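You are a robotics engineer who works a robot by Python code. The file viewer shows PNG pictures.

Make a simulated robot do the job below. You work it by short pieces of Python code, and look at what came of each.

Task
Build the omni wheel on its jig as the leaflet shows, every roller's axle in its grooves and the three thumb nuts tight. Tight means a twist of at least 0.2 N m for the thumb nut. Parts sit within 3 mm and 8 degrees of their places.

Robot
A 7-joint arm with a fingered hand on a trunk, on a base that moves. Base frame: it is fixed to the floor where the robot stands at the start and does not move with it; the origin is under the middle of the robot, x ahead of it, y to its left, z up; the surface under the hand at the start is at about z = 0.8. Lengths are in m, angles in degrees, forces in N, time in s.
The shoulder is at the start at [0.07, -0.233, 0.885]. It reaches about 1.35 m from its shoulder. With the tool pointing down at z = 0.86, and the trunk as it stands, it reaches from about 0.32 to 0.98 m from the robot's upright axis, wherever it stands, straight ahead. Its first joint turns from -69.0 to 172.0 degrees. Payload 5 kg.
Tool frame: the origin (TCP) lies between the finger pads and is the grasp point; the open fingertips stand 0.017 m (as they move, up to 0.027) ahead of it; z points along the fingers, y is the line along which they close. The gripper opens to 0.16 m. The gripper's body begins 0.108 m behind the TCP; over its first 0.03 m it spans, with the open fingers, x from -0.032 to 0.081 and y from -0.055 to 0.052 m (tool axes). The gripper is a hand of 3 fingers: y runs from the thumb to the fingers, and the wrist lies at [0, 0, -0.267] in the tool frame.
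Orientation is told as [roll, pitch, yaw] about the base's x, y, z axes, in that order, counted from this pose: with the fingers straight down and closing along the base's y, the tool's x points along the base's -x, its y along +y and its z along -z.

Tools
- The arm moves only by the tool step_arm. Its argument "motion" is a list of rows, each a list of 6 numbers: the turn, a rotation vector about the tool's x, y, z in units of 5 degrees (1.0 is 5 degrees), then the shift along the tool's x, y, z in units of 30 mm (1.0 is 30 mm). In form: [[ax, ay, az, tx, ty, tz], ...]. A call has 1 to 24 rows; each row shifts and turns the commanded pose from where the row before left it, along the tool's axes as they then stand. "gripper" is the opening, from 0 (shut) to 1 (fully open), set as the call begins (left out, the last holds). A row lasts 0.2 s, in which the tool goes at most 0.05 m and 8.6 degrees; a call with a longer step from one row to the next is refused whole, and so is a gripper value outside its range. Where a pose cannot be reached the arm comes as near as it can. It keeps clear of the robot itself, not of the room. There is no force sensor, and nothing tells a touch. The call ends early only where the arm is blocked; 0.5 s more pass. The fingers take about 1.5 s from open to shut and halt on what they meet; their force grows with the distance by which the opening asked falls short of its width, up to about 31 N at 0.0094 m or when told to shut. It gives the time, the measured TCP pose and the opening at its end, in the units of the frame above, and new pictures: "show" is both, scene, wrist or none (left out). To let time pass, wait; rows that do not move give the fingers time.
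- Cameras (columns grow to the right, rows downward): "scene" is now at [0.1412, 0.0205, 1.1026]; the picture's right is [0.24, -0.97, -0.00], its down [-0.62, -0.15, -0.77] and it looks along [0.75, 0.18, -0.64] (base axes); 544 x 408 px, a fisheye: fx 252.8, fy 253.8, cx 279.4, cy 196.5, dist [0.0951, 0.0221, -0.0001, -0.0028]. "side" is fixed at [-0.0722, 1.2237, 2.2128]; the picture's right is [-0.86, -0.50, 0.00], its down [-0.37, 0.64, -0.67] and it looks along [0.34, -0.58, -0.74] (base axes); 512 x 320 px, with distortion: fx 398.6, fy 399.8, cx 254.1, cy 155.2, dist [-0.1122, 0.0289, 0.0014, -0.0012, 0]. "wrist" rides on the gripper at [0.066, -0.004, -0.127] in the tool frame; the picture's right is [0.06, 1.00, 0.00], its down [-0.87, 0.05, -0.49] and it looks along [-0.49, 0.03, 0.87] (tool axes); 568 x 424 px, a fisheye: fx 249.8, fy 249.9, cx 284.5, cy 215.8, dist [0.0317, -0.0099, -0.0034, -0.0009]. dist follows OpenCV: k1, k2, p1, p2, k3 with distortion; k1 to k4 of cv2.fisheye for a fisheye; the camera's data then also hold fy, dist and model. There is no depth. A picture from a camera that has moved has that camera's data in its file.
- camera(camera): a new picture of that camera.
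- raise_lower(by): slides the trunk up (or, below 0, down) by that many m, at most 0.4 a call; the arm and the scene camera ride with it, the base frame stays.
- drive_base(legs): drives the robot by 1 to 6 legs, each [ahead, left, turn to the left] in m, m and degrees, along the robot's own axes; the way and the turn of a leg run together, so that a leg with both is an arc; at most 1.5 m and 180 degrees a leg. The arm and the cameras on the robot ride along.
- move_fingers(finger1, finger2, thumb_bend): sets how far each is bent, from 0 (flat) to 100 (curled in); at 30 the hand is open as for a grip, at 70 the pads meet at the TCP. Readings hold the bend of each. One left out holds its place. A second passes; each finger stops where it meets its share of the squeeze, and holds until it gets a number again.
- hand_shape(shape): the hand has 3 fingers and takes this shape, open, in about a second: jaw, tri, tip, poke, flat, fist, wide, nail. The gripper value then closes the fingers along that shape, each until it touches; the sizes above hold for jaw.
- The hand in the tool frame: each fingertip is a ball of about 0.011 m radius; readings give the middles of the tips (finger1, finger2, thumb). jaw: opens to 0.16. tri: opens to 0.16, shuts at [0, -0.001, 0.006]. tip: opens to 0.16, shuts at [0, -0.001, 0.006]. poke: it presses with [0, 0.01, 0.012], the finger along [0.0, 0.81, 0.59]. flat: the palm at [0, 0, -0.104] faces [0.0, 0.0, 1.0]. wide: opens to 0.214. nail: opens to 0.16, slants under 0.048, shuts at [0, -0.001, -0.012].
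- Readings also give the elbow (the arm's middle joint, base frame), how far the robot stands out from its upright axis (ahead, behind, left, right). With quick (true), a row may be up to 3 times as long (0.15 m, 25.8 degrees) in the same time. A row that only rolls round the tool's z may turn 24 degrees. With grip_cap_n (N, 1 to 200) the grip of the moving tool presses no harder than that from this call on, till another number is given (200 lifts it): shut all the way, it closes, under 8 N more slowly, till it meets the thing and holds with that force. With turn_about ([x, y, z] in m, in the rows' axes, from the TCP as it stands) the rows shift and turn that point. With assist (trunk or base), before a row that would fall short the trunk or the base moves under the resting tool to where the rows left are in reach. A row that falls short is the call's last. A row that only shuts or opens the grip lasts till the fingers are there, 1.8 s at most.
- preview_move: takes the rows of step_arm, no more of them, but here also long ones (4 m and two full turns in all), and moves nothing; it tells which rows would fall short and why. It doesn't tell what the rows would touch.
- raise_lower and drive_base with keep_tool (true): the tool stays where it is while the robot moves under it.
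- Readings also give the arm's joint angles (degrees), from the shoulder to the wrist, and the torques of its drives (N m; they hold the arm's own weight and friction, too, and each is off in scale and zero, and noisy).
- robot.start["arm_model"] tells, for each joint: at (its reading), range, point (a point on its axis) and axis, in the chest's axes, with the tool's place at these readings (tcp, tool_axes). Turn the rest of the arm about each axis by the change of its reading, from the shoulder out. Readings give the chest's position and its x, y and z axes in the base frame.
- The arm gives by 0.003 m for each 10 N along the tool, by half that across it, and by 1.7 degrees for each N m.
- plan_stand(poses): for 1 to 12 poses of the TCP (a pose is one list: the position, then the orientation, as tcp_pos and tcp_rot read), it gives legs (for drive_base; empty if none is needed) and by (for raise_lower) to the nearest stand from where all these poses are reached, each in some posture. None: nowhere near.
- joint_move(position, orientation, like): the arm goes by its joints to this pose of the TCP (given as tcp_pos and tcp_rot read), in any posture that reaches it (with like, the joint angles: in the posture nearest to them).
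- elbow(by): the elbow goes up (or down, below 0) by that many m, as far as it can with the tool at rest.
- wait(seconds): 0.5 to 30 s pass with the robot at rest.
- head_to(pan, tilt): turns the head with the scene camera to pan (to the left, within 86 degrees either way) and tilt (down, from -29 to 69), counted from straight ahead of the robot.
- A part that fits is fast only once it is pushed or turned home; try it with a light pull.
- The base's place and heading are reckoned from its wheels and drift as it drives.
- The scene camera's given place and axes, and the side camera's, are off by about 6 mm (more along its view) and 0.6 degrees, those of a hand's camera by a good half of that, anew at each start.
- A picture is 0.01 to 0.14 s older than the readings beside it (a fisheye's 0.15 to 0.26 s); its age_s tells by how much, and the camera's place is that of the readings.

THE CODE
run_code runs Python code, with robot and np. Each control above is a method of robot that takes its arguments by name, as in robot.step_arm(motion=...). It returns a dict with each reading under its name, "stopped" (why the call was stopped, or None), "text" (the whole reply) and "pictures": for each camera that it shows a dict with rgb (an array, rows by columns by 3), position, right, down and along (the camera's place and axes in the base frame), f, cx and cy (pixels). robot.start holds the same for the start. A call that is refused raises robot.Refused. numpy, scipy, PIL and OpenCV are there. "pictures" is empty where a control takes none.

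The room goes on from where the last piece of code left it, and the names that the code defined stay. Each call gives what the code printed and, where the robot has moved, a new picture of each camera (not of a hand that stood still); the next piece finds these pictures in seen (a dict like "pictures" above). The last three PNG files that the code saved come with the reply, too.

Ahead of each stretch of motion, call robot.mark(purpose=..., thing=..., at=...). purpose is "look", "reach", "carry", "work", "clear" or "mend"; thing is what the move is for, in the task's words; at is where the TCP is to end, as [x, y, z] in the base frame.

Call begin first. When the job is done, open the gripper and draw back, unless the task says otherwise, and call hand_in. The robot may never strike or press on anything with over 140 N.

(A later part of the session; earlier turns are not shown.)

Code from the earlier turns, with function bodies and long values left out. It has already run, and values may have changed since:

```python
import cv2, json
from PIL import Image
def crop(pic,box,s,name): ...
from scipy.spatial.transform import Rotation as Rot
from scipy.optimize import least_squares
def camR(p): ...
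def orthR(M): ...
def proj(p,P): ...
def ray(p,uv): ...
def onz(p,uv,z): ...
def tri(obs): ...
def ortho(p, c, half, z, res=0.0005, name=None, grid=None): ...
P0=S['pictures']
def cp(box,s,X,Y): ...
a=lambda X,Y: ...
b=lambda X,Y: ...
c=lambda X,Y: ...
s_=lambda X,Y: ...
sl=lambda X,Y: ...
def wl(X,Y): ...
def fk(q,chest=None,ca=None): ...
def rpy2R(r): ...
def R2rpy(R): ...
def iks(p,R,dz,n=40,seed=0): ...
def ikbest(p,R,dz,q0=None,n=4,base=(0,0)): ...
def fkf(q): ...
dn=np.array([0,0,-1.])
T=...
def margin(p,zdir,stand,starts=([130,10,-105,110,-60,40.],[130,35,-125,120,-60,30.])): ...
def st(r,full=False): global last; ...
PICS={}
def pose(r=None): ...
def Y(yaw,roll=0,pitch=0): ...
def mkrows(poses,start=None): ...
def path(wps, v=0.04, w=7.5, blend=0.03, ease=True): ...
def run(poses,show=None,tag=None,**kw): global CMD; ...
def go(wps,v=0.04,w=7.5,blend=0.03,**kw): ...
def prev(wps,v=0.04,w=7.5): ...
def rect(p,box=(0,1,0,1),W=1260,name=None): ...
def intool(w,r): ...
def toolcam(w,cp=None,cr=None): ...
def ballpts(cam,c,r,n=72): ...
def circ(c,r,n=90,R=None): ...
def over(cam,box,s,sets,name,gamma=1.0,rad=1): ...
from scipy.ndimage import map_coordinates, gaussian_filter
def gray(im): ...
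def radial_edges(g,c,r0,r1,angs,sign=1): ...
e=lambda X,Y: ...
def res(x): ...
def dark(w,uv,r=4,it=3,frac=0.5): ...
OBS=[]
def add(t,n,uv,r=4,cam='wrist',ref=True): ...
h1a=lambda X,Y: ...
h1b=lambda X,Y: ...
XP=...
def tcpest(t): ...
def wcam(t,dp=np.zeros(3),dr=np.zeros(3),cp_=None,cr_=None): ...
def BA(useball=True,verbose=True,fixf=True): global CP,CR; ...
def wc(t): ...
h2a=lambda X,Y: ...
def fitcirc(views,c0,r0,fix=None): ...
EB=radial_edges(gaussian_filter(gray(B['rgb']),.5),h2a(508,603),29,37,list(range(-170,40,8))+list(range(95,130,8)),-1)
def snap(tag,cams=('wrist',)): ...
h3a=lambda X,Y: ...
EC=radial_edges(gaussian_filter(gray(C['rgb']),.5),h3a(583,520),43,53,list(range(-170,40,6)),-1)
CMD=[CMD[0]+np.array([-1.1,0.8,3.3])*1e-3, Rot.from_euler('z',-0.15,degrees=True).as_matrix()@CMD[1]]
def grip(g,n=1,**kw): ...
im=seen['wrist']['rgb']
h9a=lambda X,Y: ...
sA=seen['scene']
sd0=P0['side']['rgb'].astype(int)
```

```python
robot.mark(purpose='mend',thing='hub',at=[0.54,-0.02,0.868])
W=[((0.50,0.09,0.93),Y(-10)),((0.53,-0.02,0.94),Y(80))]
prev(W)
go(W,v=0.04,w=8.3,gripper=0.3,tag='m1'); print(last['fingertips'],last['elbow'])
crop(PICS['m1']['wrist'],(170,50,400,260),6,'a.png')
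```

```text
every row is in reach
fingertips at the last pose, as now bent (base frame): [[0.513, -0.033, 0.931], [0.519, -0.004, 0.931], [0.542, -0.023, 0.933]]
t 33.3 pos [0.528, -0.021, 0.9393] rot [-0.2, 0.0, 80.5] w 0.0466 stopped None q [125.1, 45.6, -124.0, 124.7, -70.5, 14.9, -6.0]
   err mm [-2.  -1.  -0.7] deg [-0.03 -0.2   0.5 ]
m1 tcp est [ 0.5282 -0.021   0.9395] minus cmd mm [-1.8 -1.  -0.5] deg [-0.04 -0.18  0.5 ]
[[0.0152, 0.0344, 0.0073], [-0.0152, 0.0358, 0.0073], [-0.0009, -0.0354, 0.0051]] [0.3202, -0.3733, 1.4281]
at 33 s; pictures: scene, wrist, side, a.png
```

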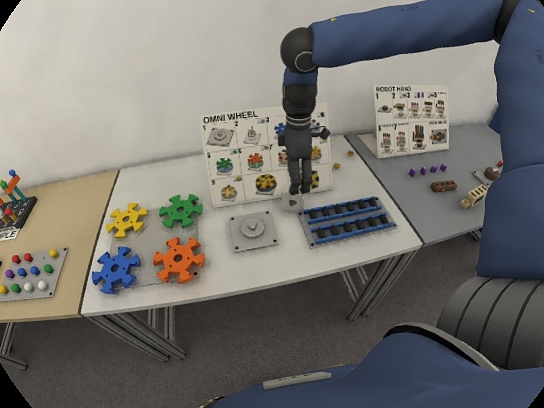

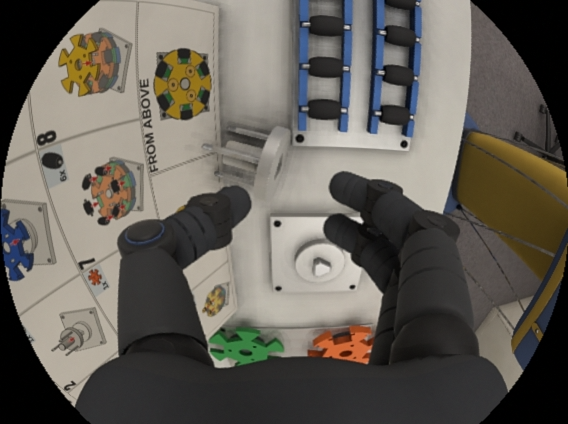

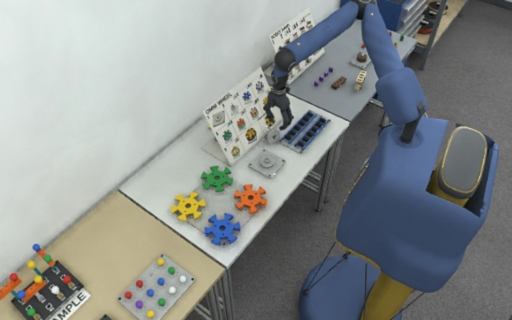

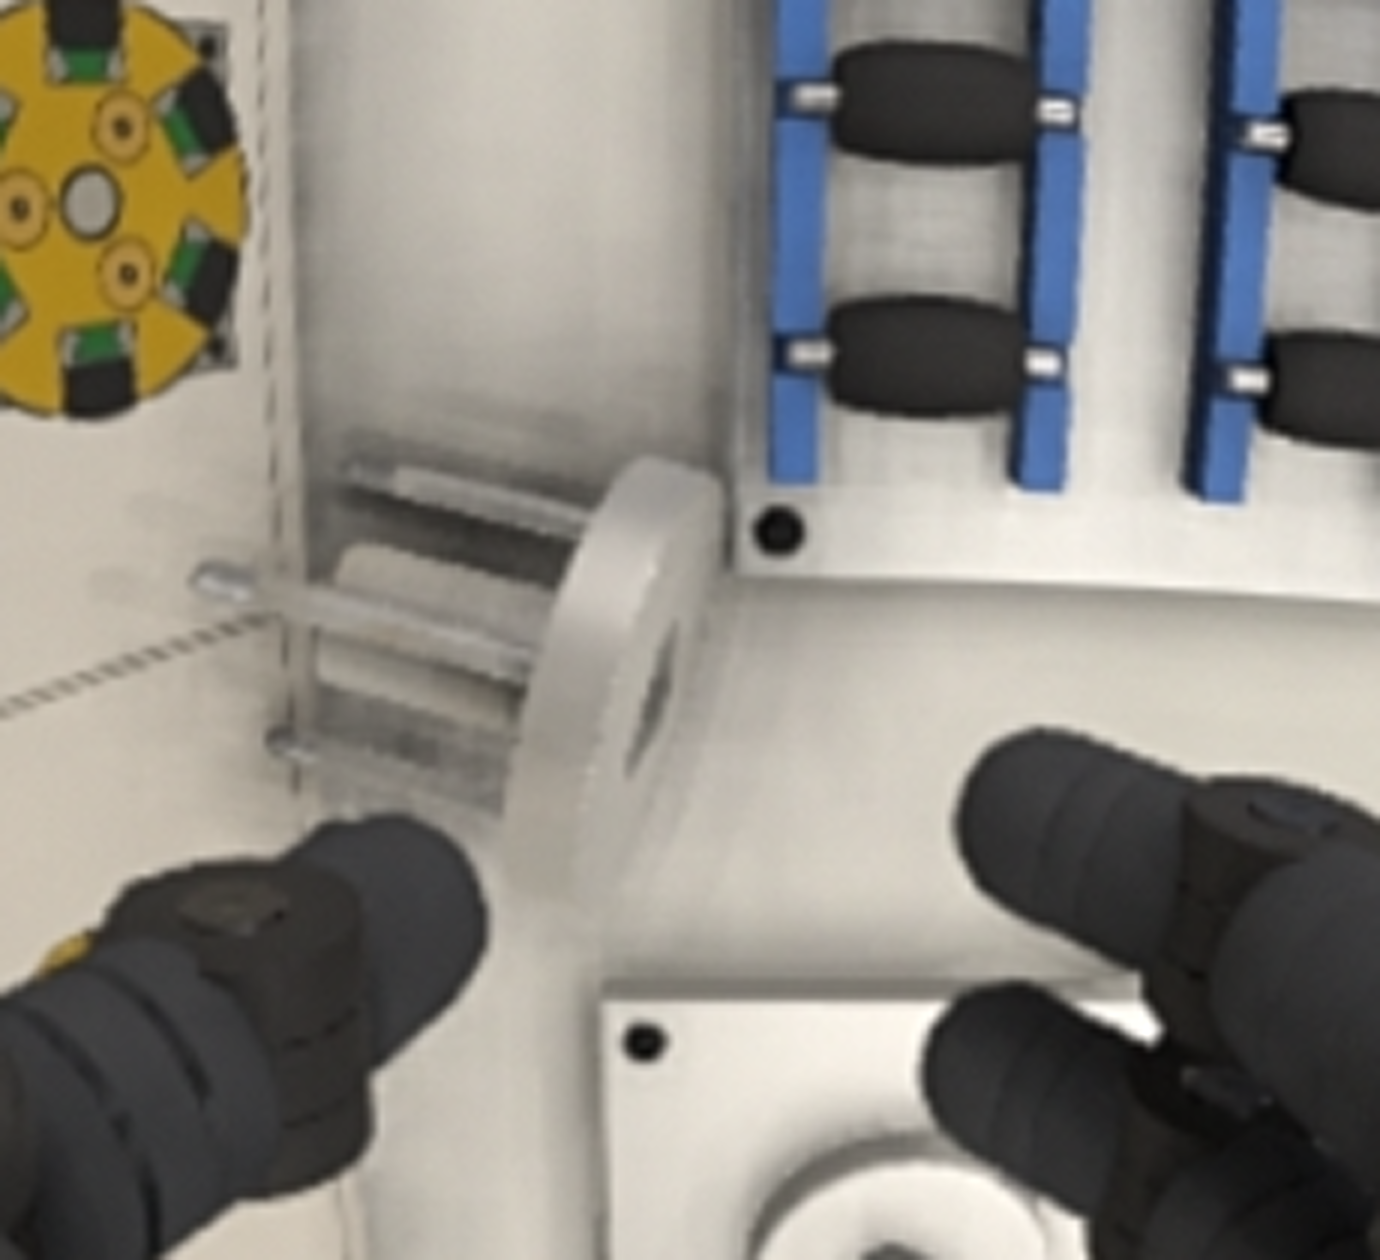

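```python
m1a=lambda X,Y:cp((170,50),6,X,Y); h5a=lambda X,Y:cp((160,100),5,X,Y)
add('m1','jFR',m1a(645,1042),5);add('m1','rFL',m1a(779,530),6);add('m1','rNL',(404,144),6);add('m1','jFL',(279,286.5),3.5);add('m1','jNL',(353.5,287),3.5)
add('h5','n2',(221,22.5),8);add('h5','foot',(441,135.5),ref=False);add('h7','foot',h5a(1160,300),ref=False)
OBS[:]=[o for o in OBS if not (o[2]=='n2' and o[0] in('h3','h5','h7'))]
BA()
views={'h2':[h2a(603,547),h2a(597,858),h2a(309,722)],'h3':[h3a(729,518),h3a(710,917),h3a(323,742)],'h5':[h5a(867,572),h5a(812,1017),h5a(335,828)]}
post={'h2':h2a(508,688),'h3':h3a(584,682),'h5':h5a(660,742)}
E5=radial_edges(gaussian_filter(gray(PICS['h5']['wrist']['rgb']),.5),h5a(652,500),48,62,list(range(-170,45,6)),-1)
EE={'h2':EB,'h3':EC,'h5':E5}
def res(x):
    o=[]
    for t in views:
        cam=wc(t); a=np.radians(x[2]+np.array([120,0,-120]))
        o+=list((proj(cam,np.c_[x[0]+x[3]*np.cos(a),x[1]+x[3]*np.sin(a),[x[4]]*3])-views[t]).ravel()*(0.5 if t=='h2' else 1))
        o+=list((proj(cam,[x[0],x[1],x[5]])[0]-post[t]))
        o+=list((np.linalg.norm(onz(cam,EE[t],x[6])[:,:2]-x[:2],axis=1)-x[7])*500)
    return o
s=least_squares(res,[0.84,-0.305,45,0.03,0.872,0.858,0.812,0.038],loss='soft_l1',f_scale=0.5,x_scale=[1e-3,1e-3,1,1e-3,1e-3,1e-3,1e-3,1e-3]); print(s.x,np.std(s.fun))
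```

```text
cam off mm [ 5.8 -4.1 -8.8] +- [0.4 0.5 0.6] rot [-0.11  0.18 -0.1 ] +- [0.09 0.09 0.09] r [0.0102 0.0117] cost 35.9
foot [ 0.7673 -0.2176  0.8023] [0.4 0.8 1.6]
jFL [0.5619 0.1746 0.8134] [0.6 0.6 1. ]
jFR [0.5493 0.0635 0.8125] [0.5 0.5 0.9]
jNL [0.4508 0.1875 0.8129] [0.6 0.7 1. ]
jNR [0.438  0.0763 0.812 ] [0.5 0.6 0.9]
n1 [ 0.6861 -0.2684  0.8148] [0.6 0.6 2. ]
n2 [ 0.742  -0.3677  0.8138] [0.5 0.7 3.2]
n3 [0.8686 0.0541 0.8159] [0.9 1.8 1.6]
rNL [ 0.3914 -0.0224  0.8053] [0.5 0.6 1. ]
h1 [-0.4 -0.1  0.5] [0.06 0.02 0.01] px 0.15
h2 [-0.4  0.3 -1.1] [-0.1   0.03  0.01] px 0.21
h3 [0.1 1.4 1.4] [ 0.1   0.   -0.01] px 0.11
h5 [-0.1 -0.8 -0.6] [-0.01 -0.01  0.01] px 0.05
h7 [ 0.7 -0.7 -0.1] [-0.02 -0.01 -0.02] px 0.12
h8 [ 0.3 -1.1 -0.7] [-0.07 -0.05  0.13] px 0.25
h9 [0.3 0.6 0. ] [ 0.01 -0.01  0.02] px 0.15
m1 [0.2 1.  0.1] [ 0.03  0.05 -0.21] px 0.27
s0 [-1.9 -3.8  0.2] [-0.01  0.02  0.07] px 0.05
s1 [-0.6 -0.6  0.2] [-0.04  0.05  0.04] px 0.09
[ 0.8404 -0.305  44.2793  0.0299  0.8689  0.8559  0.8111  0.0382] 0.48344122719215277
at 33 s; pictures: none, as the robot has not moved
```

```python
def hubmodel(p,R):
    a=np.radians([0,120,240]); tips=np.c_[0.03*np.cos(a),0.03*np.sin(a),[0.069]*3]
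    L=[circ([0,0,0],0.038),circ([0,0,0.012],0.038),circ([0,0,0.056],0.012,40),np.vstack([np.linspace(t*[1,1,0]+[0,0,0.012],t,25) for t in tips])]
    return [q@R.T+p for q in L],tips@R.T+p
cam=wc('m1'); c9=wc('h9'); h9c=lambda X,Y:cp((170,230),9,X,Y)
Eu=np.array([m1a(*q) for q in [(712,480),(660,555),(620,660),(592,770),(720,530),(700,640),(683,502)]])
Et=np.array([m1a(*q) for q in [(640,459),(600,505),(565,585),(535,670),(512,770),(503,840)]])
def rot_from(x): # yaw, elevation, spin
    return Rot.from_euler('ZYZ',[x[0],90-x[1],x[2]],degrees=True).as_matrix()
def cdist(cam,P,E):
    uv=proj(cam,P); return np.min(np.linalg.norm(uv[None]-E[:,None],axis=2),axis=1)
def res(x):
    R=rot_from(x[3:]); p=x[:3]; M,tips=hubmodel(p,R)
    o=list((proj(cam,tips)-np.array([m1a(345,468),m1a(272,738),m1a(196,577)])).ravel())
    o+=list(cdist(cam,circ([0,0,0],0.038,720)@R.T+p,Eu)*.7)+list(cdist(cam,circ([0,0,0.012],0.038,720)@R.T+p,Et))
    o+=list(proj(c9,tips[1])[0]-h9c(697,697))
    o.append((min(M[0][:,2].min(),M[1][:,2].min())-0.8005)*1000)
    return o
best=None
for sp in (-30,30,90,150,210,270):
    s=least_squares(res,[0.54,-0.01,0.84,-20,-5,sp],x_scale=[1e-3]*3+[1]*3,loss='soft_l1')
    if best is None or s.cost<best.cost: best=s
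x=best.x; print(x,best.cost,np.round(best.fun,1)); HP,HR=x[:3],rot_from(x[3:]); M,tips=hubmodel(HP,HR); print(tips,HR)
over(cam,(190,105,310,215),10,M,'a.png'); over(seen['scene'],(265,175,325,235),14,M,'b.png');
```

```text
[  0.5376  -0.0172   0.841  -20.0187 -11.3307 -42.3502] 6.965230389013852 [-0.3 -0.5 -0.9  0.2  0.7 -0.2  0.4  0.5  0.7  0.4  0.1  0.1  0.8  0.4  0.2  0.3  0.1  0.2  0.3  3.5 -3.   0.9]
[[ 0.5901 -0.0579  0.8057]
 [ 0.61   -0.0124  0.8211]
 [ 0.6033 -0.0509  0.8554]] [[-0.367   0.1286  0.9213]
 [-0.5833  0.7397 -0.3357]
 [-0.7246 -0.6605 -0.1965]]
at 33 s; pictures: a.png, b.png
```

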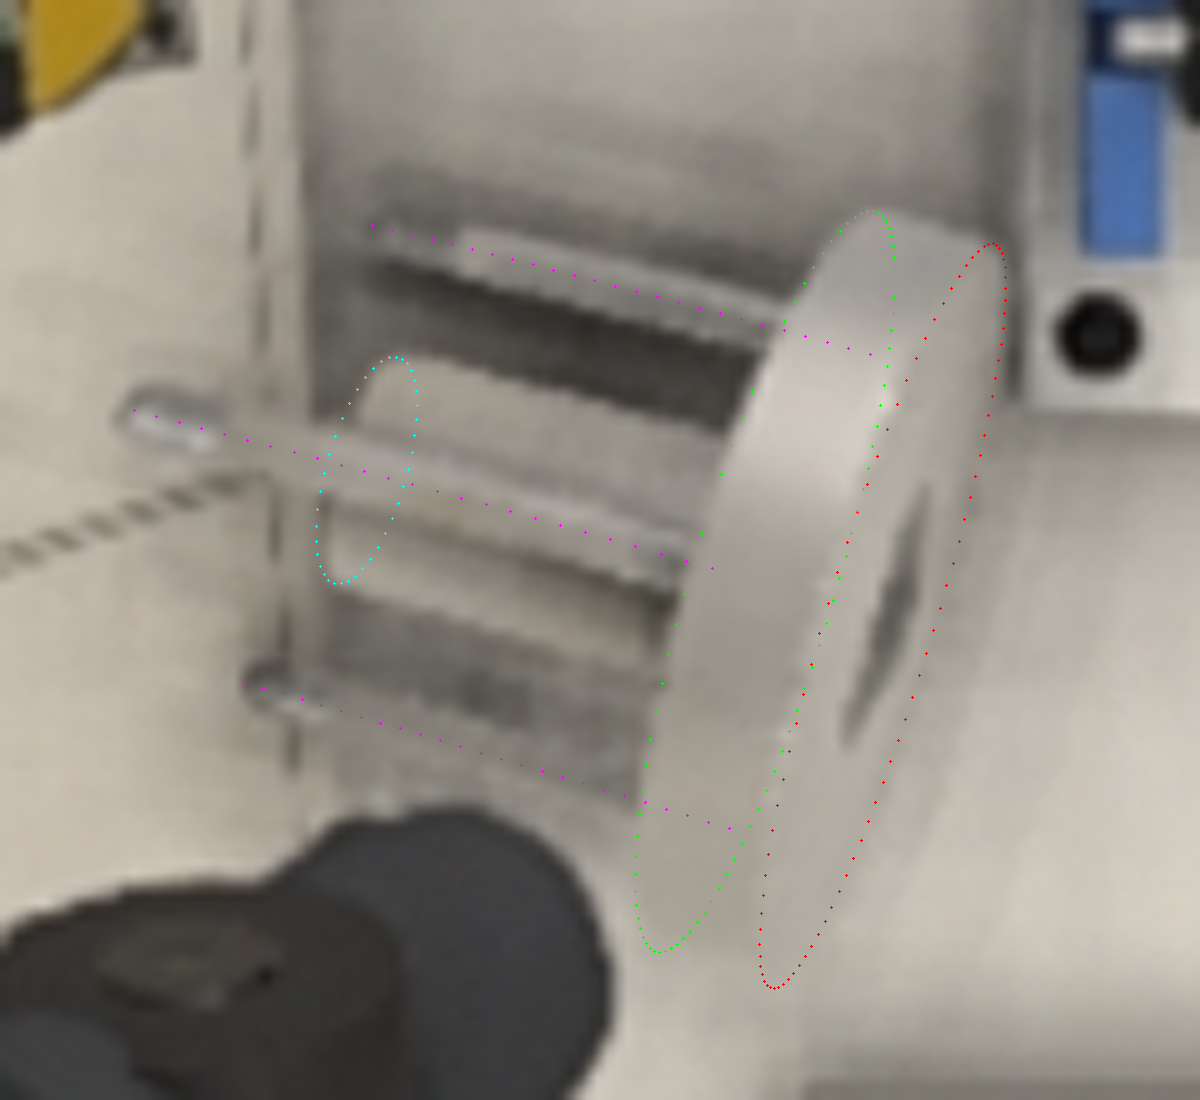

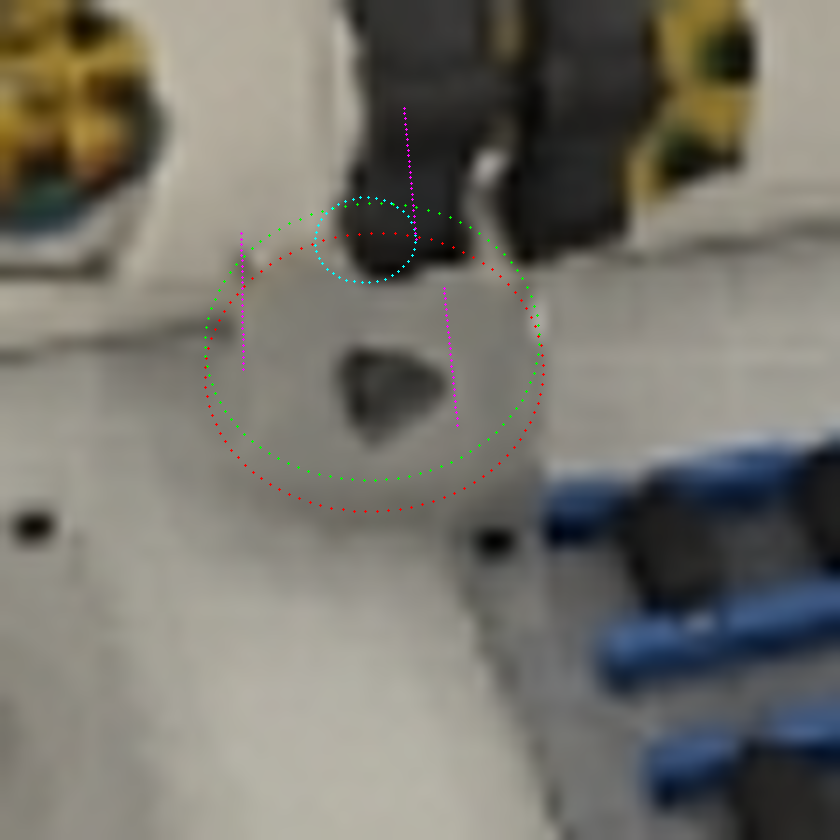

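```python
ST=(-0.1,0.237,0,0.32)
for nm,p in [('gap',(0.48,0.02,0.85)),('right',(0.61,-0.30,0.85))]:
  for dz in (0.32,0.5):
    for tl in (30,40):
        o=[]
        for az in range(0,360,30):
            u=np.array([np.cos(np.radians(az)),np.sin(np.radians(az)),0]); t=np.radians(tl)
            o.append((az,int(margin(np.array(p),dn*np.cos(t)-u*np.sin(t),(ST[0],ST[1],0,dz),starts=([130,10,-105,110,-60,40.],[130,35,-125,120,-60,30.],[110,60,-100,130,-70,-10.]))[0])))
        print(nm,dz,tl,o)
```

```text
gap 0.32 30 [(0, 15), (30, 11), (60, 10), (90, 10), (120, 9), (150, 2), (180, -1), (210, 1), (240, 8), (270, 17), (300, 25), (330, 21)]
gap 0.32 40 [(0, 12), (30, 7), (60, 7), (90, 7), (120, 7), (150, 0), (180, -4), (210, -99), (240, 8), (270, 19), (300, 29), (330, 20)]
gap 0.5 30 [(0, 17), (30, 13), (60, 10), (90, 9), (120, 8), (150, 9), (180, 10), (210, 12), (240, 18), (270, 25), (300, 31), (330, 24)]
gap 0.5 40 [(0, 14), (30, 9), (60, 7), (90, 5), (120, 3), (150, 1), (180, -99), (210, 11), (240, -99), (270, 28), (300, 33), (330, 22)]
right 0.32 30 [(0, 0), (30, 0), (60, 1), (90, 4), (120, 8), (150, 17), (180, 25), (210, 31), (240, 27), (270, 20), (300, 10), (330, 2)]
right 0.32 40 [(0, -10), (30, -5), (60, -1), (90, 0), (120, 5), (150, 19), (180, -99), (210, 30), (240, 35), (270, 22), (300, 7), (330, -9)]
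right 0.5 30 [(0, 6), (30, 6), (60, 7), (90, 9), (120, 16), (150, 31), (180, 33), (210, 39), (240, 41), (270, 30), (300, 19), (330, 10)]
right 0.5 40 [(0, -3), (30, 0), (60, 2), (90, 5), (120, 11), (150, -99), (180, 31), (210, -99), (240, 49), (270, 33), (300, 15), (330, 0)]
at 33 s; pictures: none, as the robot has not moved
```

```python
SS=([130,10,-105,110,-60,40.],[130,35,-125,120,-60,30.],[110,60,-100,130,-70,-10.],[90,30,-110,120,-60,-20.],[100,30,-130,130,-50,-40.])
for dz in (0.32,0.42,0.5,0.58):
    s_t=(ST[0],ST[1],0,dz)
    print(dz,[(n,int(margin(p,z,s_t,SS)[0])) for n,p,z in T])
    u=np.array([np.cos(np.radians(173)),np.sin(np.radians(173)),0]); t=np.radians(35)
    m=margin(np.array([0.485,0.018,0.859]),dn*np.cos(t)-u*np.sin(t),s_t,SS); print('  tilt35',m)
    o=[]
    for az in range(-7,353,30):
        u=np.array([np.cos(np.radians(az)),np.sin(np.radians(az)),0]); t=np.radians(20)
        o.append(int(margin(np.array([0.499,0.126,0.86])+0.06*u,dn*np.cos(t)-u*np.sin(t),s_t,SS)[0]))
    print('   jig tilt',o)
```

```text
0.32 [('jig', 20), ('hub', 15), ('nut3', 19), ('nut3up', 8), ('blue', 12), ('yel', 12), ('rolR', 5), ('rolL', 9)]
  tilt35 (np.float64(-2.3780547870974904), array([ 128.3801,   22.382 , -149.3781,  146.3781,  -50.6883,  -41.0292]))
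   jig tilt [20, 18, 17, 18, 18, 8, 1, 0, 5, 14, 24, 24]
0.42 [('jig', 23), ('hub', 19), ('nut3', 21), ('nut3up', 13), ('blue', 12), ('yel', 11), ('rolR', 14), ('rolL', 14)]
  tilt35 (np.float64(3.0538959040449485), array([  94.9718,   39.6539, -121.4128,  140.9461,  -80.9461,  -52.3103]))
   jig tilt [21, 18, 17, 16, 17, 12, 5, 4, 9, 18, 27, 25]
0.5 [('jig', 23), ('hub', 22), ('nut3', 23), ('nut3up', 16), ('blue', 12), ('yel', 11), ('rolR', 21), ('rolL', 19)]
  tilt35 (np.float64(9.240274127896143), array([  83.8722,   42.0565, -119.3384,  134.7597,  -74.7597,  -60.8115]))
   jig tilt [22, 18, 16, 16, 15, 15, 10, 9, 14, 22, 30, 26]
0.58 [('jig', 24), ('hub', 25), ('nut3', 24), ('nut3up', 18), ('blue', 12), ('yel', 9), ('rolR', 28), ('rolL', 25)]
  tilt35 (np.float64(16.34605693249408), array([ 38.9783,  50.7958, -73.1396, 127.6539, -67.6539, -72.141 ]))
   jig tilt [22, 19, 16, 15, 14, 14, 17, 16, 20, 28, 32, 27]
at 33 s; pictures: none, as the robot has not moved
```

```python
r=st(robot.raise_lower(by=0.22,keep_tool=True)); snap('m2'); print(r['elbow'])
ax=HR[:,2]; up=np.array([0,0,1.])-ax*ax[2]; up/=np.linalg.norm(up); lf=np.cross(up,ax)
rl=np.radians(25); sdir=up*np.cos(rl)+lf*np.sin(rl)
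Rg=np.c_[np.cross(-ax,-sdir),-ax,-sdir]
pg=HP+ax*0.0068+sdir*(0.0265+0.0055)
print(pg,R2rpy(Rg),lf)
# hub pose in the tool
HT=(Rg.T@(HP-pg),Rg.T@HR)
u=np.array([np.cos(np.radians(-6.6)),np.sin(np.radians(-6.6)),0]); E=np.array([0.515,0.0153,0.801])
def tiltpose(el,lift=0):
    e_=np.radians(el); a=u*np.cos(e_)+np.array([0,0,1])*np.sin(e_); sd_=-u*np.sin(e_)+np.array([0,0,1])*np.cos(e_)
    R=np.c_[np.cross(-a,-sd_),-a,-sd_]; c_=E+sd_*0.038+[0,0,lift]
    return c_-R@HT[0],R
print(tiltpose(36))
prev([(pg+sdir*0.04,Rg),(pg,Rg),(pg+[-0.008,0.003,0.015],Rg),tiltpose(15,0.012),tiltpose(36)])
print(last['text'])
```

```text
t 37.1 pos [0.5274, -0.0208, 0.9379] rot [-0.2, 0.1, 80.2] w 0.0466 stopped None q [106.5, 42.4, -130.7, 119.6, -58.8, -3.5, -8.4]
m2 tcp est [ 0.5278 -0.0202  0.9382] minus cmd mm [-2.2 -0.2 -1.8] deg [-0.02 -0.12  0.24]
[0.3913, -0.3534, 1.5275]
[ 0.5538 -0.0088  0.8681] [12.467  24.4804 75.2159] [0.3423 0.9396 0.    ]
(array([0.4796, 0.0194, 0.8616]), array([[-0.1149, -0.8037,  0.5839],
       [-0.9934,  0.093 , -0.0676],
       [ 0.    , -0.5878, -0.809 ]]))
every row is in reach
fingertips at the last pose, as now bent (base frame): [[0.452, 0.006, 0.834], [0.455, 0.036, 0.834], [0.509, 0.015, 0.877]]
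time_s: 37.1
tcp_pos: [0.5274, -0.0208, 0.9379]
tcp_rot: [-0.2, 0.1, 80.2]
grip_width: 0.0466
shape: jaw
bend: [58.0, 58.0, 58.0]
fingertips: [[0.0152, 0.0344, 0.0073], [-0.0152, 0.0358, 0.0073], [-0.0009, -0.0354, 0.0051]]
joint angles: [106.5, 42.4, -130.7, 119.6, -58.8, -3.5, -8.4]
joint torques: [39.78, -3.55, 20.84, -0.61, -0.11, -0.07, 0.21]
elbow: [0.3913, -0.3534, 1.5275]
trunk travel left (down, up): [-0.815, 0.125]
robot x, y, heading: [-0.1037, 0.2431, -0.0]
stands out: [0.716, 0.28, 0.28, 0.695]
chest position: [-0.0955, 0.2337, 1.4251]
chest axes: [[1.0, -0.0022, -0.0043], [0.0022, 1.0, 0.0042], [0.0043, -0.0042, 1.0]]
head pan, tilt: [-19.9, 44.9]
at 37 s; pictures: scene, wrist, side
```

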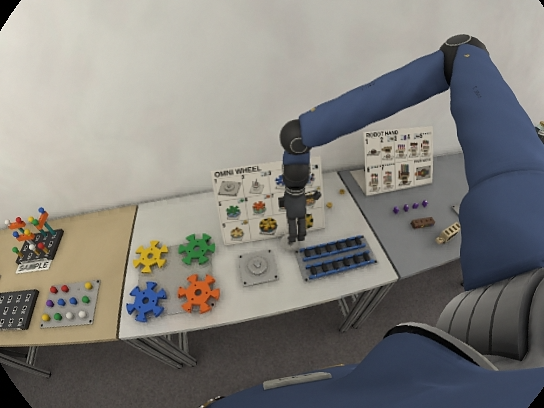

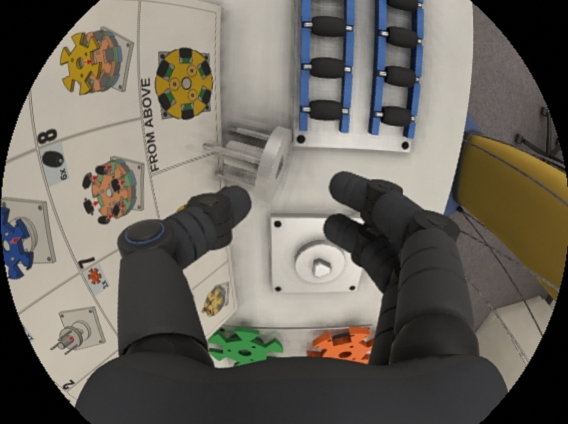

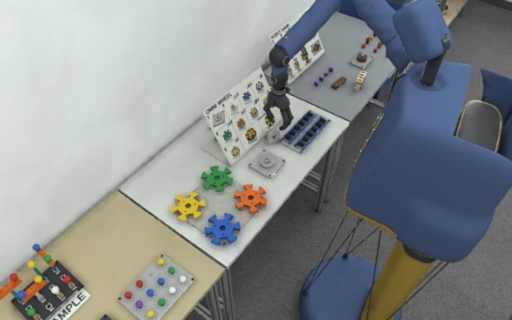

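```python
OFF=np.array([-2.0,-0.6,-1.3])*1e-3   # actual minus commanded near the jig
Rq=Rot.from_rotvec(lf*np.radians(-5)).as_matrix()
bc=pg+Rg[:,2]*0.0055
Rg2=Rq@Rg; pg2=bc-Rg2[:,2]*0.0055
print(R2rpy(Rg2),-Rg2[:,2],-Rg[:,2])
robot.mark(purpose='mend',thing='hub',at=[float(v) for v in pg2])
go([(pg2-Rg2[:,2]*0.045-OFF,Rg2),(pg2-OFF,Rg2)],v=0.02,w=7,blend=0.015,gripper=0.2,tag='m3')
cam=wc('m3'); M,_=hubmodel(HP,HR)
over(cam,(150,90,400,310),5,M,'a.png');
```

```text
[ 6.979  24.8372 72.9248] [0.2386 0.3629 0.9008] [0.312  0.3361 0.8886]
t 39.2 pos [0.5517, -0.0078, 0.8674] rot [7.1, 24.9, 73.2] w 0.0315 stopped None q [97.3, 21.5, -132.2, 99.6, -74.8, 8.4, 2.1]
   err mm [-3.7  0.2 -2. ] deg [-0.03  0.12  0.22]
m3 tcp est [ 0.5534 -0.0083  0.8678] minus cmd mm [-2.1 -0.3 -1.7] deg [-0.02  0.12  0.24]
at 39 s; pictures: scene, wrist, side, a.png
```

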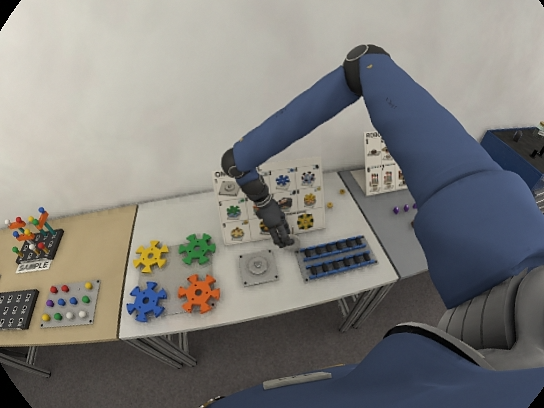

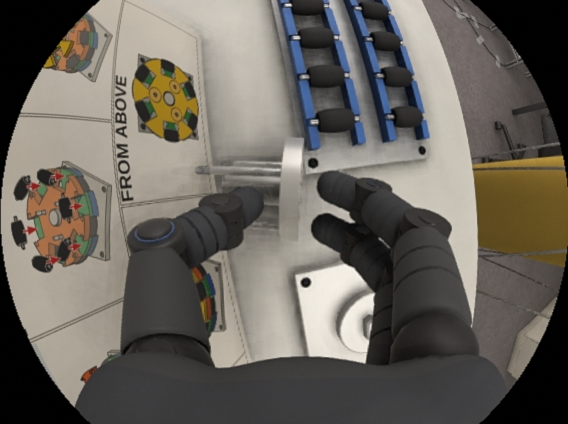

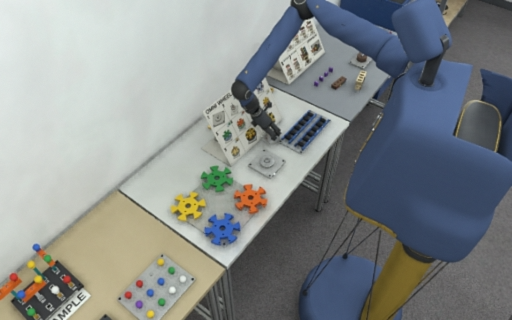

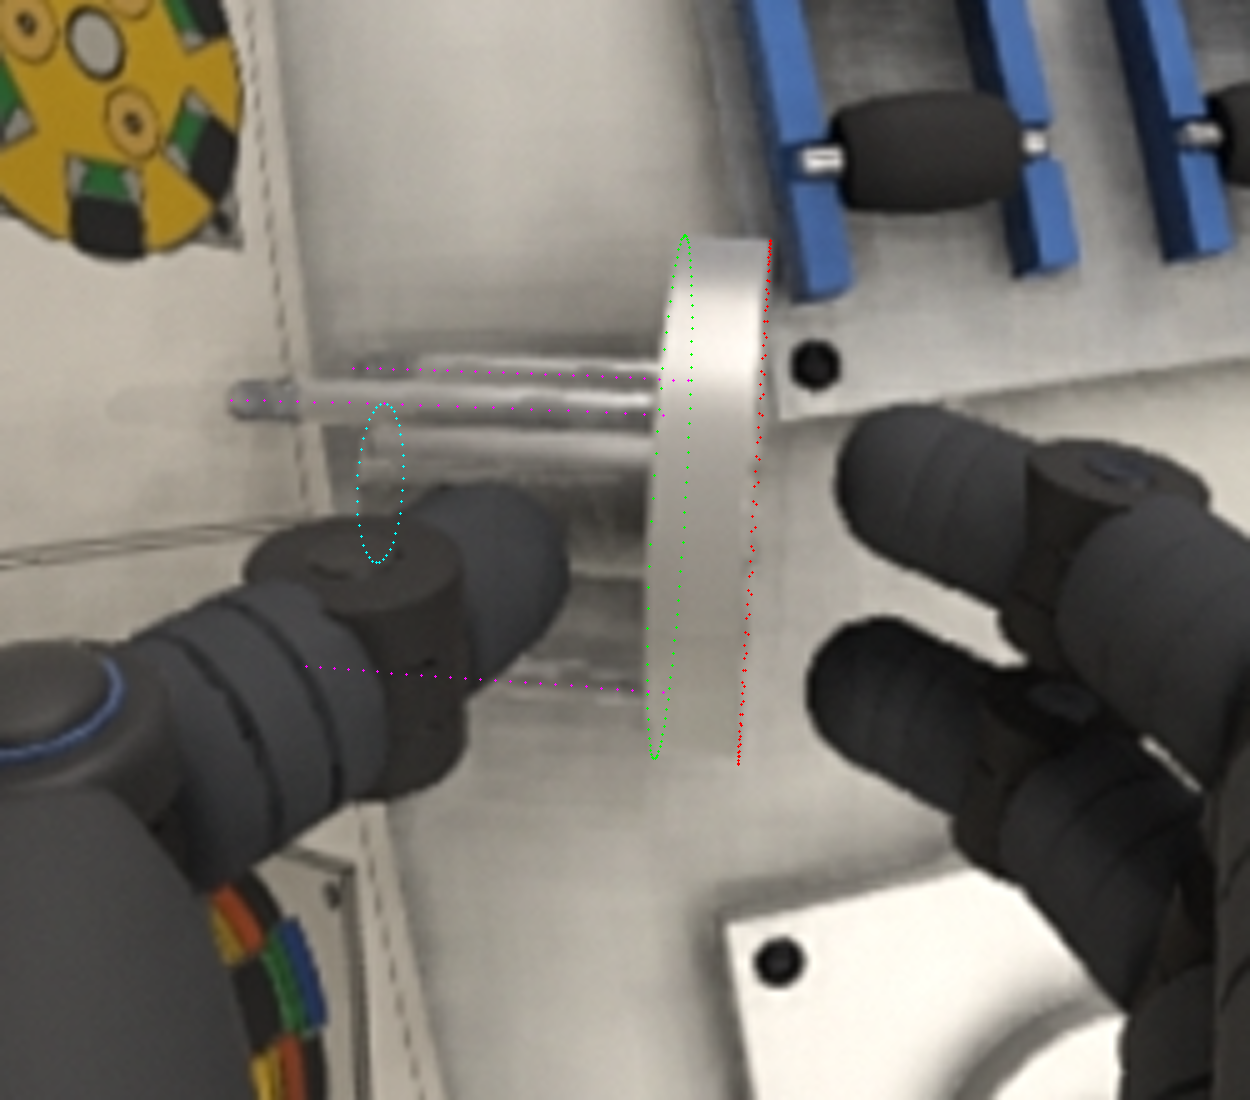

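```python
grip(0.0,5,tag='m4'); print(last['fingertips'],last['joint torques'])
over(wc('m4'),(150,90,400,310),5,M,'a.png');
```

```text
t 41.3 pos [0.5517, -0.0077, 0.8669] rot [7.2, 25.0, 73.2] w 0.0081 stopped None q [97.2, 21.5, -132.1, 99.5, -74.8, 8.4, 2.0]
   err mm [-3.7  0.3 -2.5] deg [-0.1   0.24  0.18]
m4 tcp est [ 0.5523 -0.0077  0.867 ] minus cmd mm [-3.2  0.3 -2.4] deg [-0.02  0.23  0.26]
[[0.0152, 0.0143, 0.0053], [-0.0154, 0.0152, 0.006], [-0.0002, -0.0141, 0.0038]] [48.21, -0.88, 17.35, -1.71, -2.17, -0.24, 0.12]
at 41 s; pictures: scene, wrist, side, a.png
```

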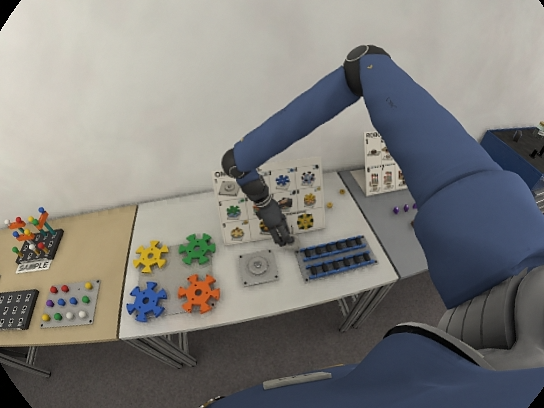

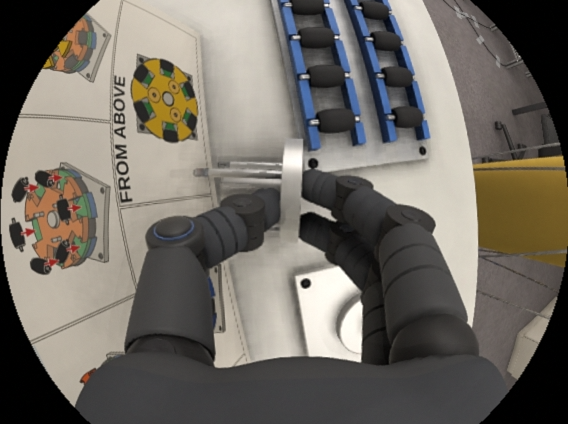

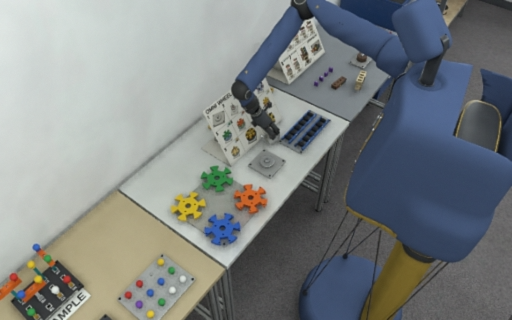

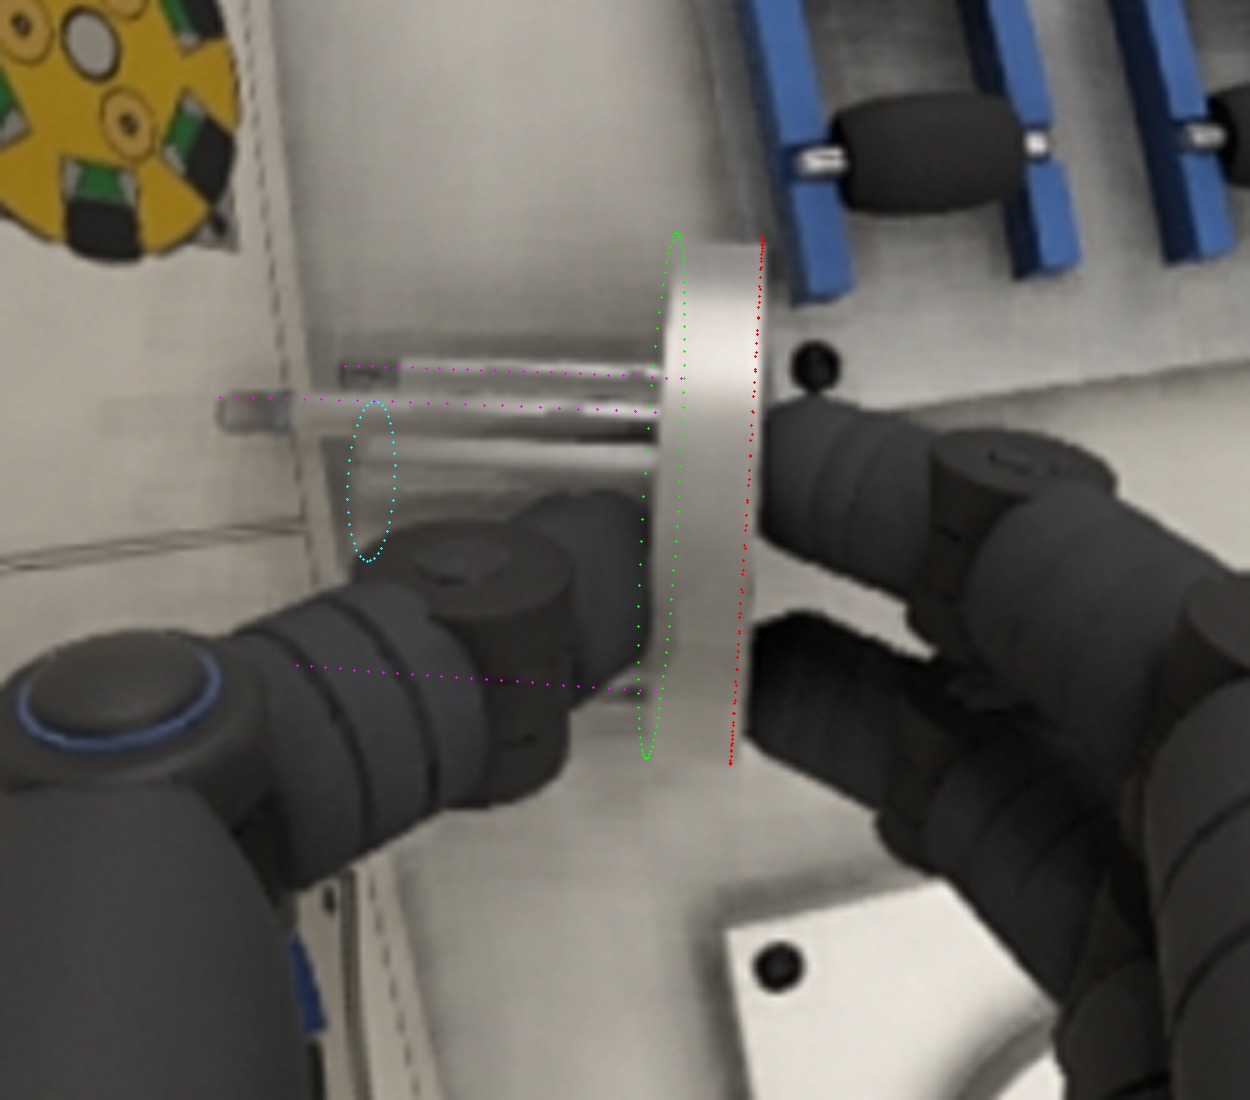

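```python
p3,R3=tcpest('m3'); HT=(R3.T@(HP-p3),R3.T@HR)
hz=HT[1][:,2]; hs=np.array([0,0,-1.])-hz*(-hz[2]); hs/=np.linalg.norm(hs)   # hub axis and 'up' in tool
def tiltpose(el,lift=0,Eo=None):
    Eo=E if Eo is None else np.array(Eo)
    e_=np.radians(el); a=u*np.cos(e_)+np.array([0,0,1])*np.sin(e_); sd_=-u*np.sin(e_)+np.array([0,0,1])*np.cos(e_)
    R=np.c_[a,sd_,np.cross(a,sd_)]@np.c_[hz,hs,np.cross(hz,hs)].T; c_=Eo+sd_*0.038+[0,0,lift]
    return c_-R@HT[0]-OFF,R
W=[(CMD[0]+[-0.003,0.003,0.012],CMD[1]),tiltpose(3,0.012,[0.528,0.008,0.801]),tiltpose(35,0.003)]
print(R2rpy(W[-1][1]),W[-1][0]); prev(W)
robot.mark(purpose='mend',thing='hub',at=[float(v) for v in W[-1][0]])
go(W,v=0.015,w=6,blend=0.008,tag='m5'); print(last['fingertips'],last['joint torques'])
over(toolcam(PICS['m5']['wrist']),(150,90,400,310),5,hubmodel(*HT)[0],'a.png');
```

```text
[-39.5178  -1.1912  81.9562] [0.4824 0.0202 0.866 ]
every row is in reach
fingertips at the last pose, as now bent (base frame): [[0.471, 0.006, 0.851], [0.475, 0.036, 0.851], [0.493, 0.018, 0.87]]
t 44.4 pos [0.4802, 0.0187, 0.8644] rot [-39.4, -1.5, 82.1] w 0.0082 stopped None q [83.9, 37.7, -127.7, 133.6, -71.0, -70.2, 15.9]
   err mm [-2.2 -1.5 -1.6] deg [0.32 0.07 0.15]
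m5 tcp est [0.4811 0.0183 0.865 ] minus cmd mm [-1.3 -1.9 -1.1] deg [0.25 0.07 0.16]
[[0.0152, 0.0143, 0.0053], [-0.0154, 0.0152, 0.006], [-0.0002, -0.0141, 0.0038]] [38.01, 3.75, 15.46, 4.0, -0.13, -2.2, -0.56]
at 44 s; pictures: scene, wrist, side, a.png
```

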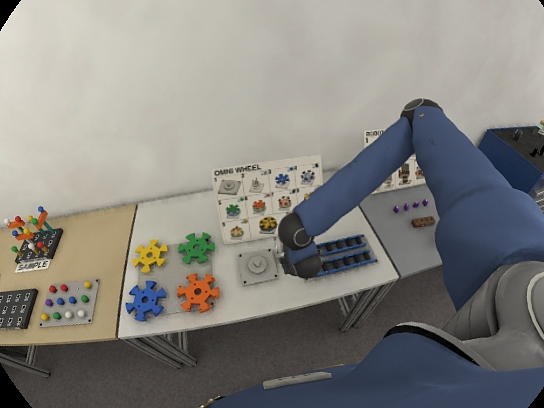

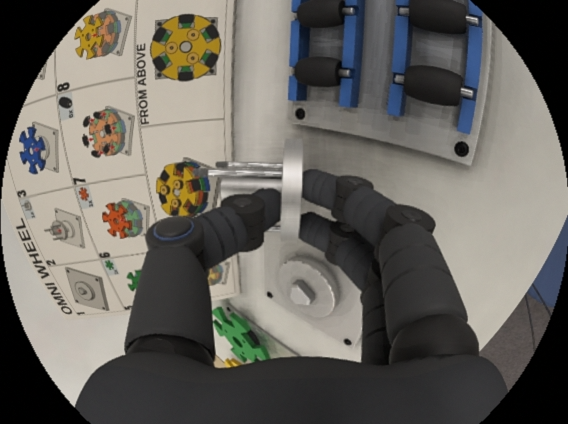

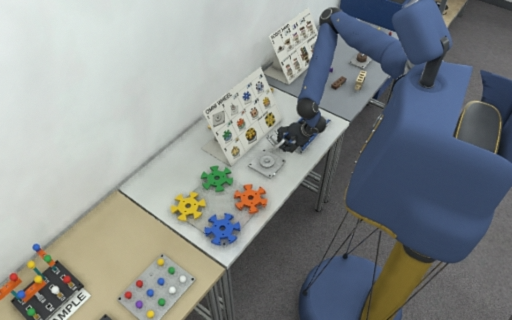

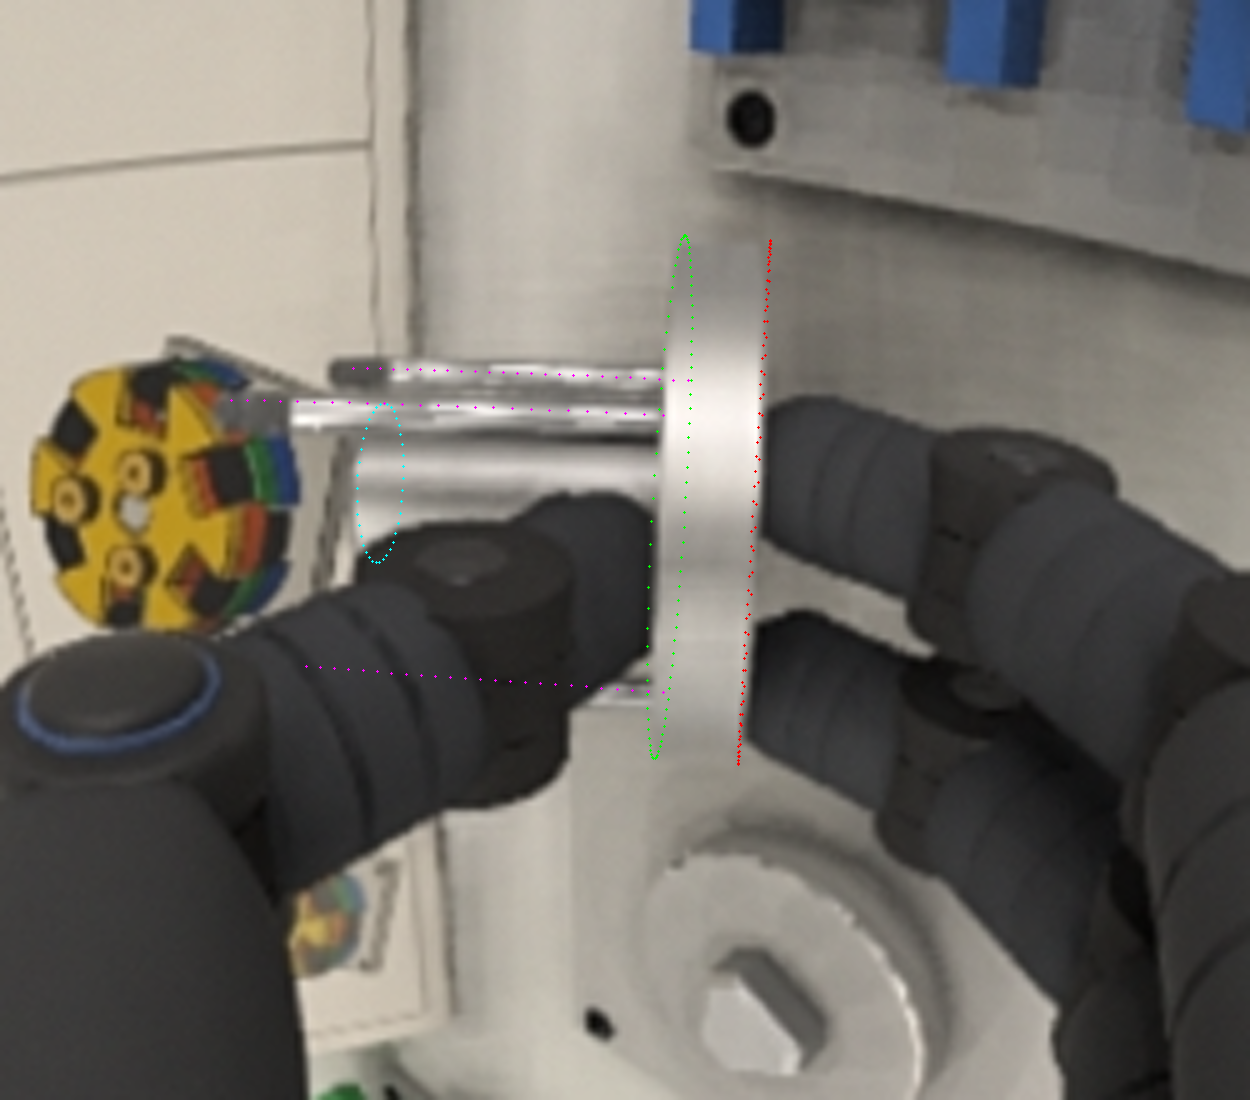

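```python
go([(CMD[0]+[0,0.001,-0.0035],CMD[1])])
r=st(robot.move_fingers(thumb_bend=35)); snap('m6'); print(last['fingertips'],last['bend'])
over(toolcam(PICS['m6']['wrist']),(100,90,400,310),4,hubmodel(*HT)[0],'a.png');
```

```text
t 45.4 pos [0.4816, 0.0195, 0.8608] rot [-39.4, -1.3, 82.1] w 0.0082 stopped None q [83.4, 37.1, -127.6, 133.2, -72.1, -70.4, 17.1]
   err mm [-0.8 -1.7 -1.7] deg [0.12 0.1  0.15]
t 46.7 pos [0.4792, 0.0208, 0.8613] rot [-39.6, -1.3, 82.0] w 0.0806 stopped None q [83.3, 37.0, -127.6, 133.1, -72.1, -70.6, 17.3]
m6 tcp est [0.4803 0.021  0.8607] minus cmd mm [-2.1 -0.2 -1.8] deg [ 0.08 -0.06  0.12]
[[0.0152, 0.0143, 0.0053], [-0.0154, 0.0152, 0.006], [-0.0009, -0.0809, 0.0057]] [69.0, 68.0, 38.0]
at 47 s; pictures: scene, wrist, side, a.png
```

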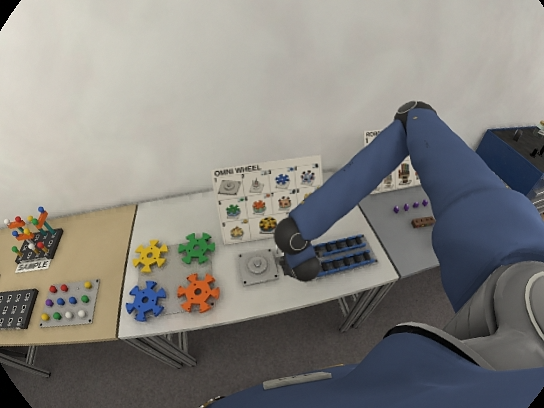

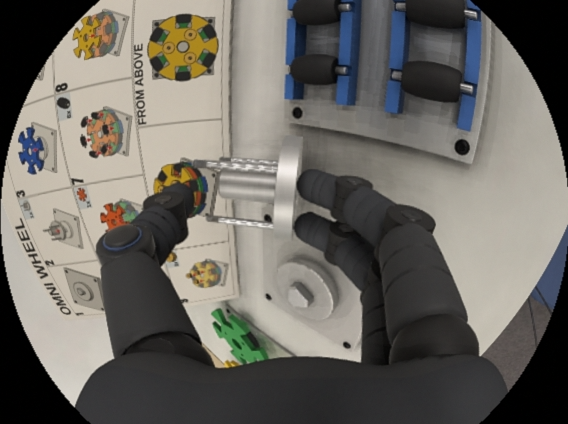

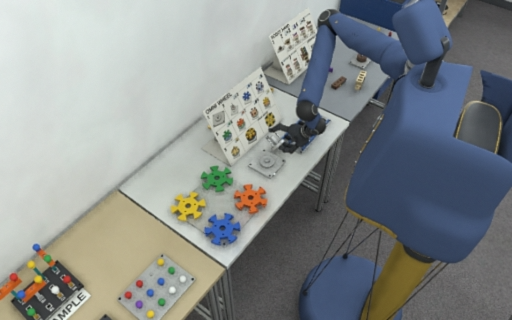

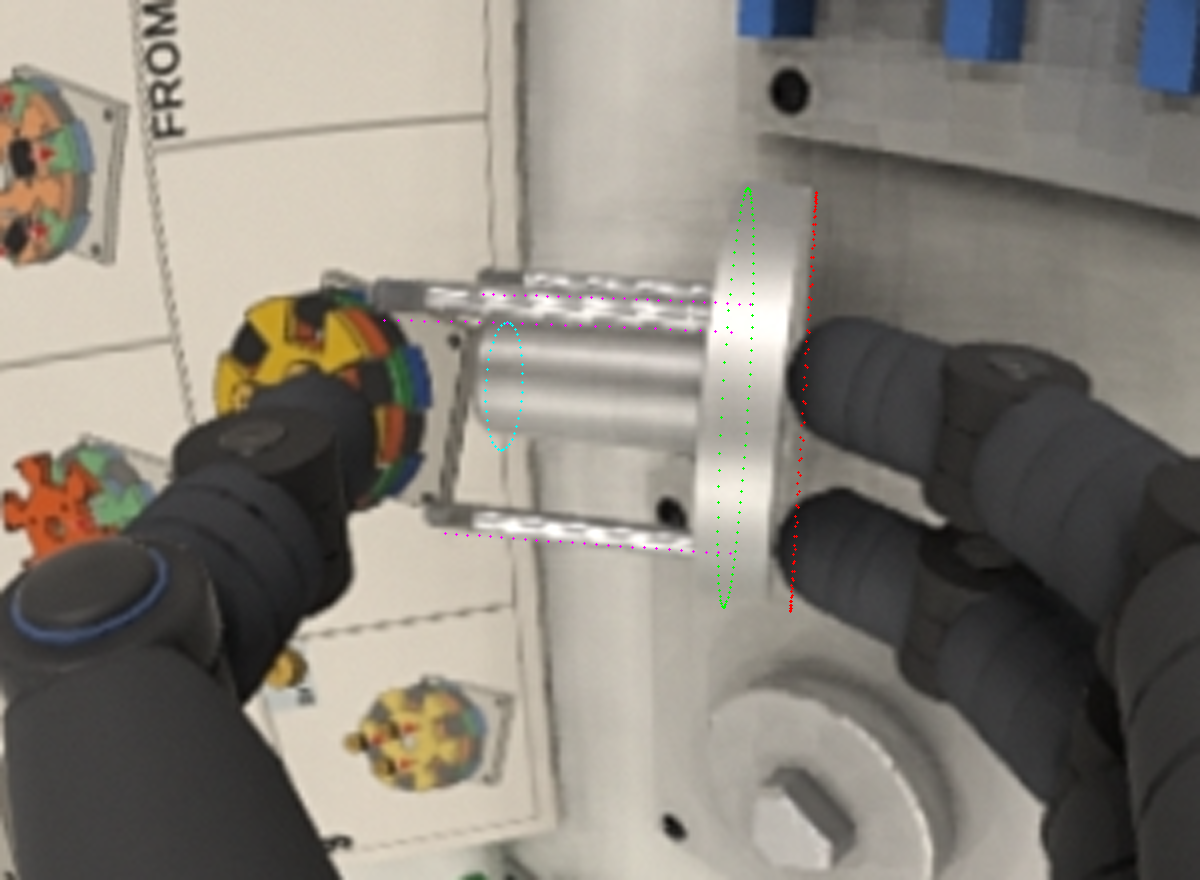

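```python
r=st(robot.move_fingers(finger1=42,finger2=42)); snap('m7'); print(last['fingertips'],last['bend'])
crop(PICS['m7']['wrist'],(100,70,450,330),4,'a.png')
```

```text
t 48.0 pos [0.4792, 0.0208, 0.8613] rot [-39.6, -1.3, 82.0] w 0.1378 stopped None q [83.3, 37.0, -127.6, 133.1, -72.1, -70.6, 17.3]
m7 tcp est [0.4803 0.021  0.8607] minus cmd mm [-2.1 -0.2 -1.8] deg [ 0.08 -0.06  0.12]
[[0.0154, 0.0677, 0.0056], [-0.0151, 0.0679, 0.0049], [0.0003, -0.0842, 0.0049]] [41.0, 42.0, 36.0]
at 48 s; pictures: scene, wrist, side, a.png
```

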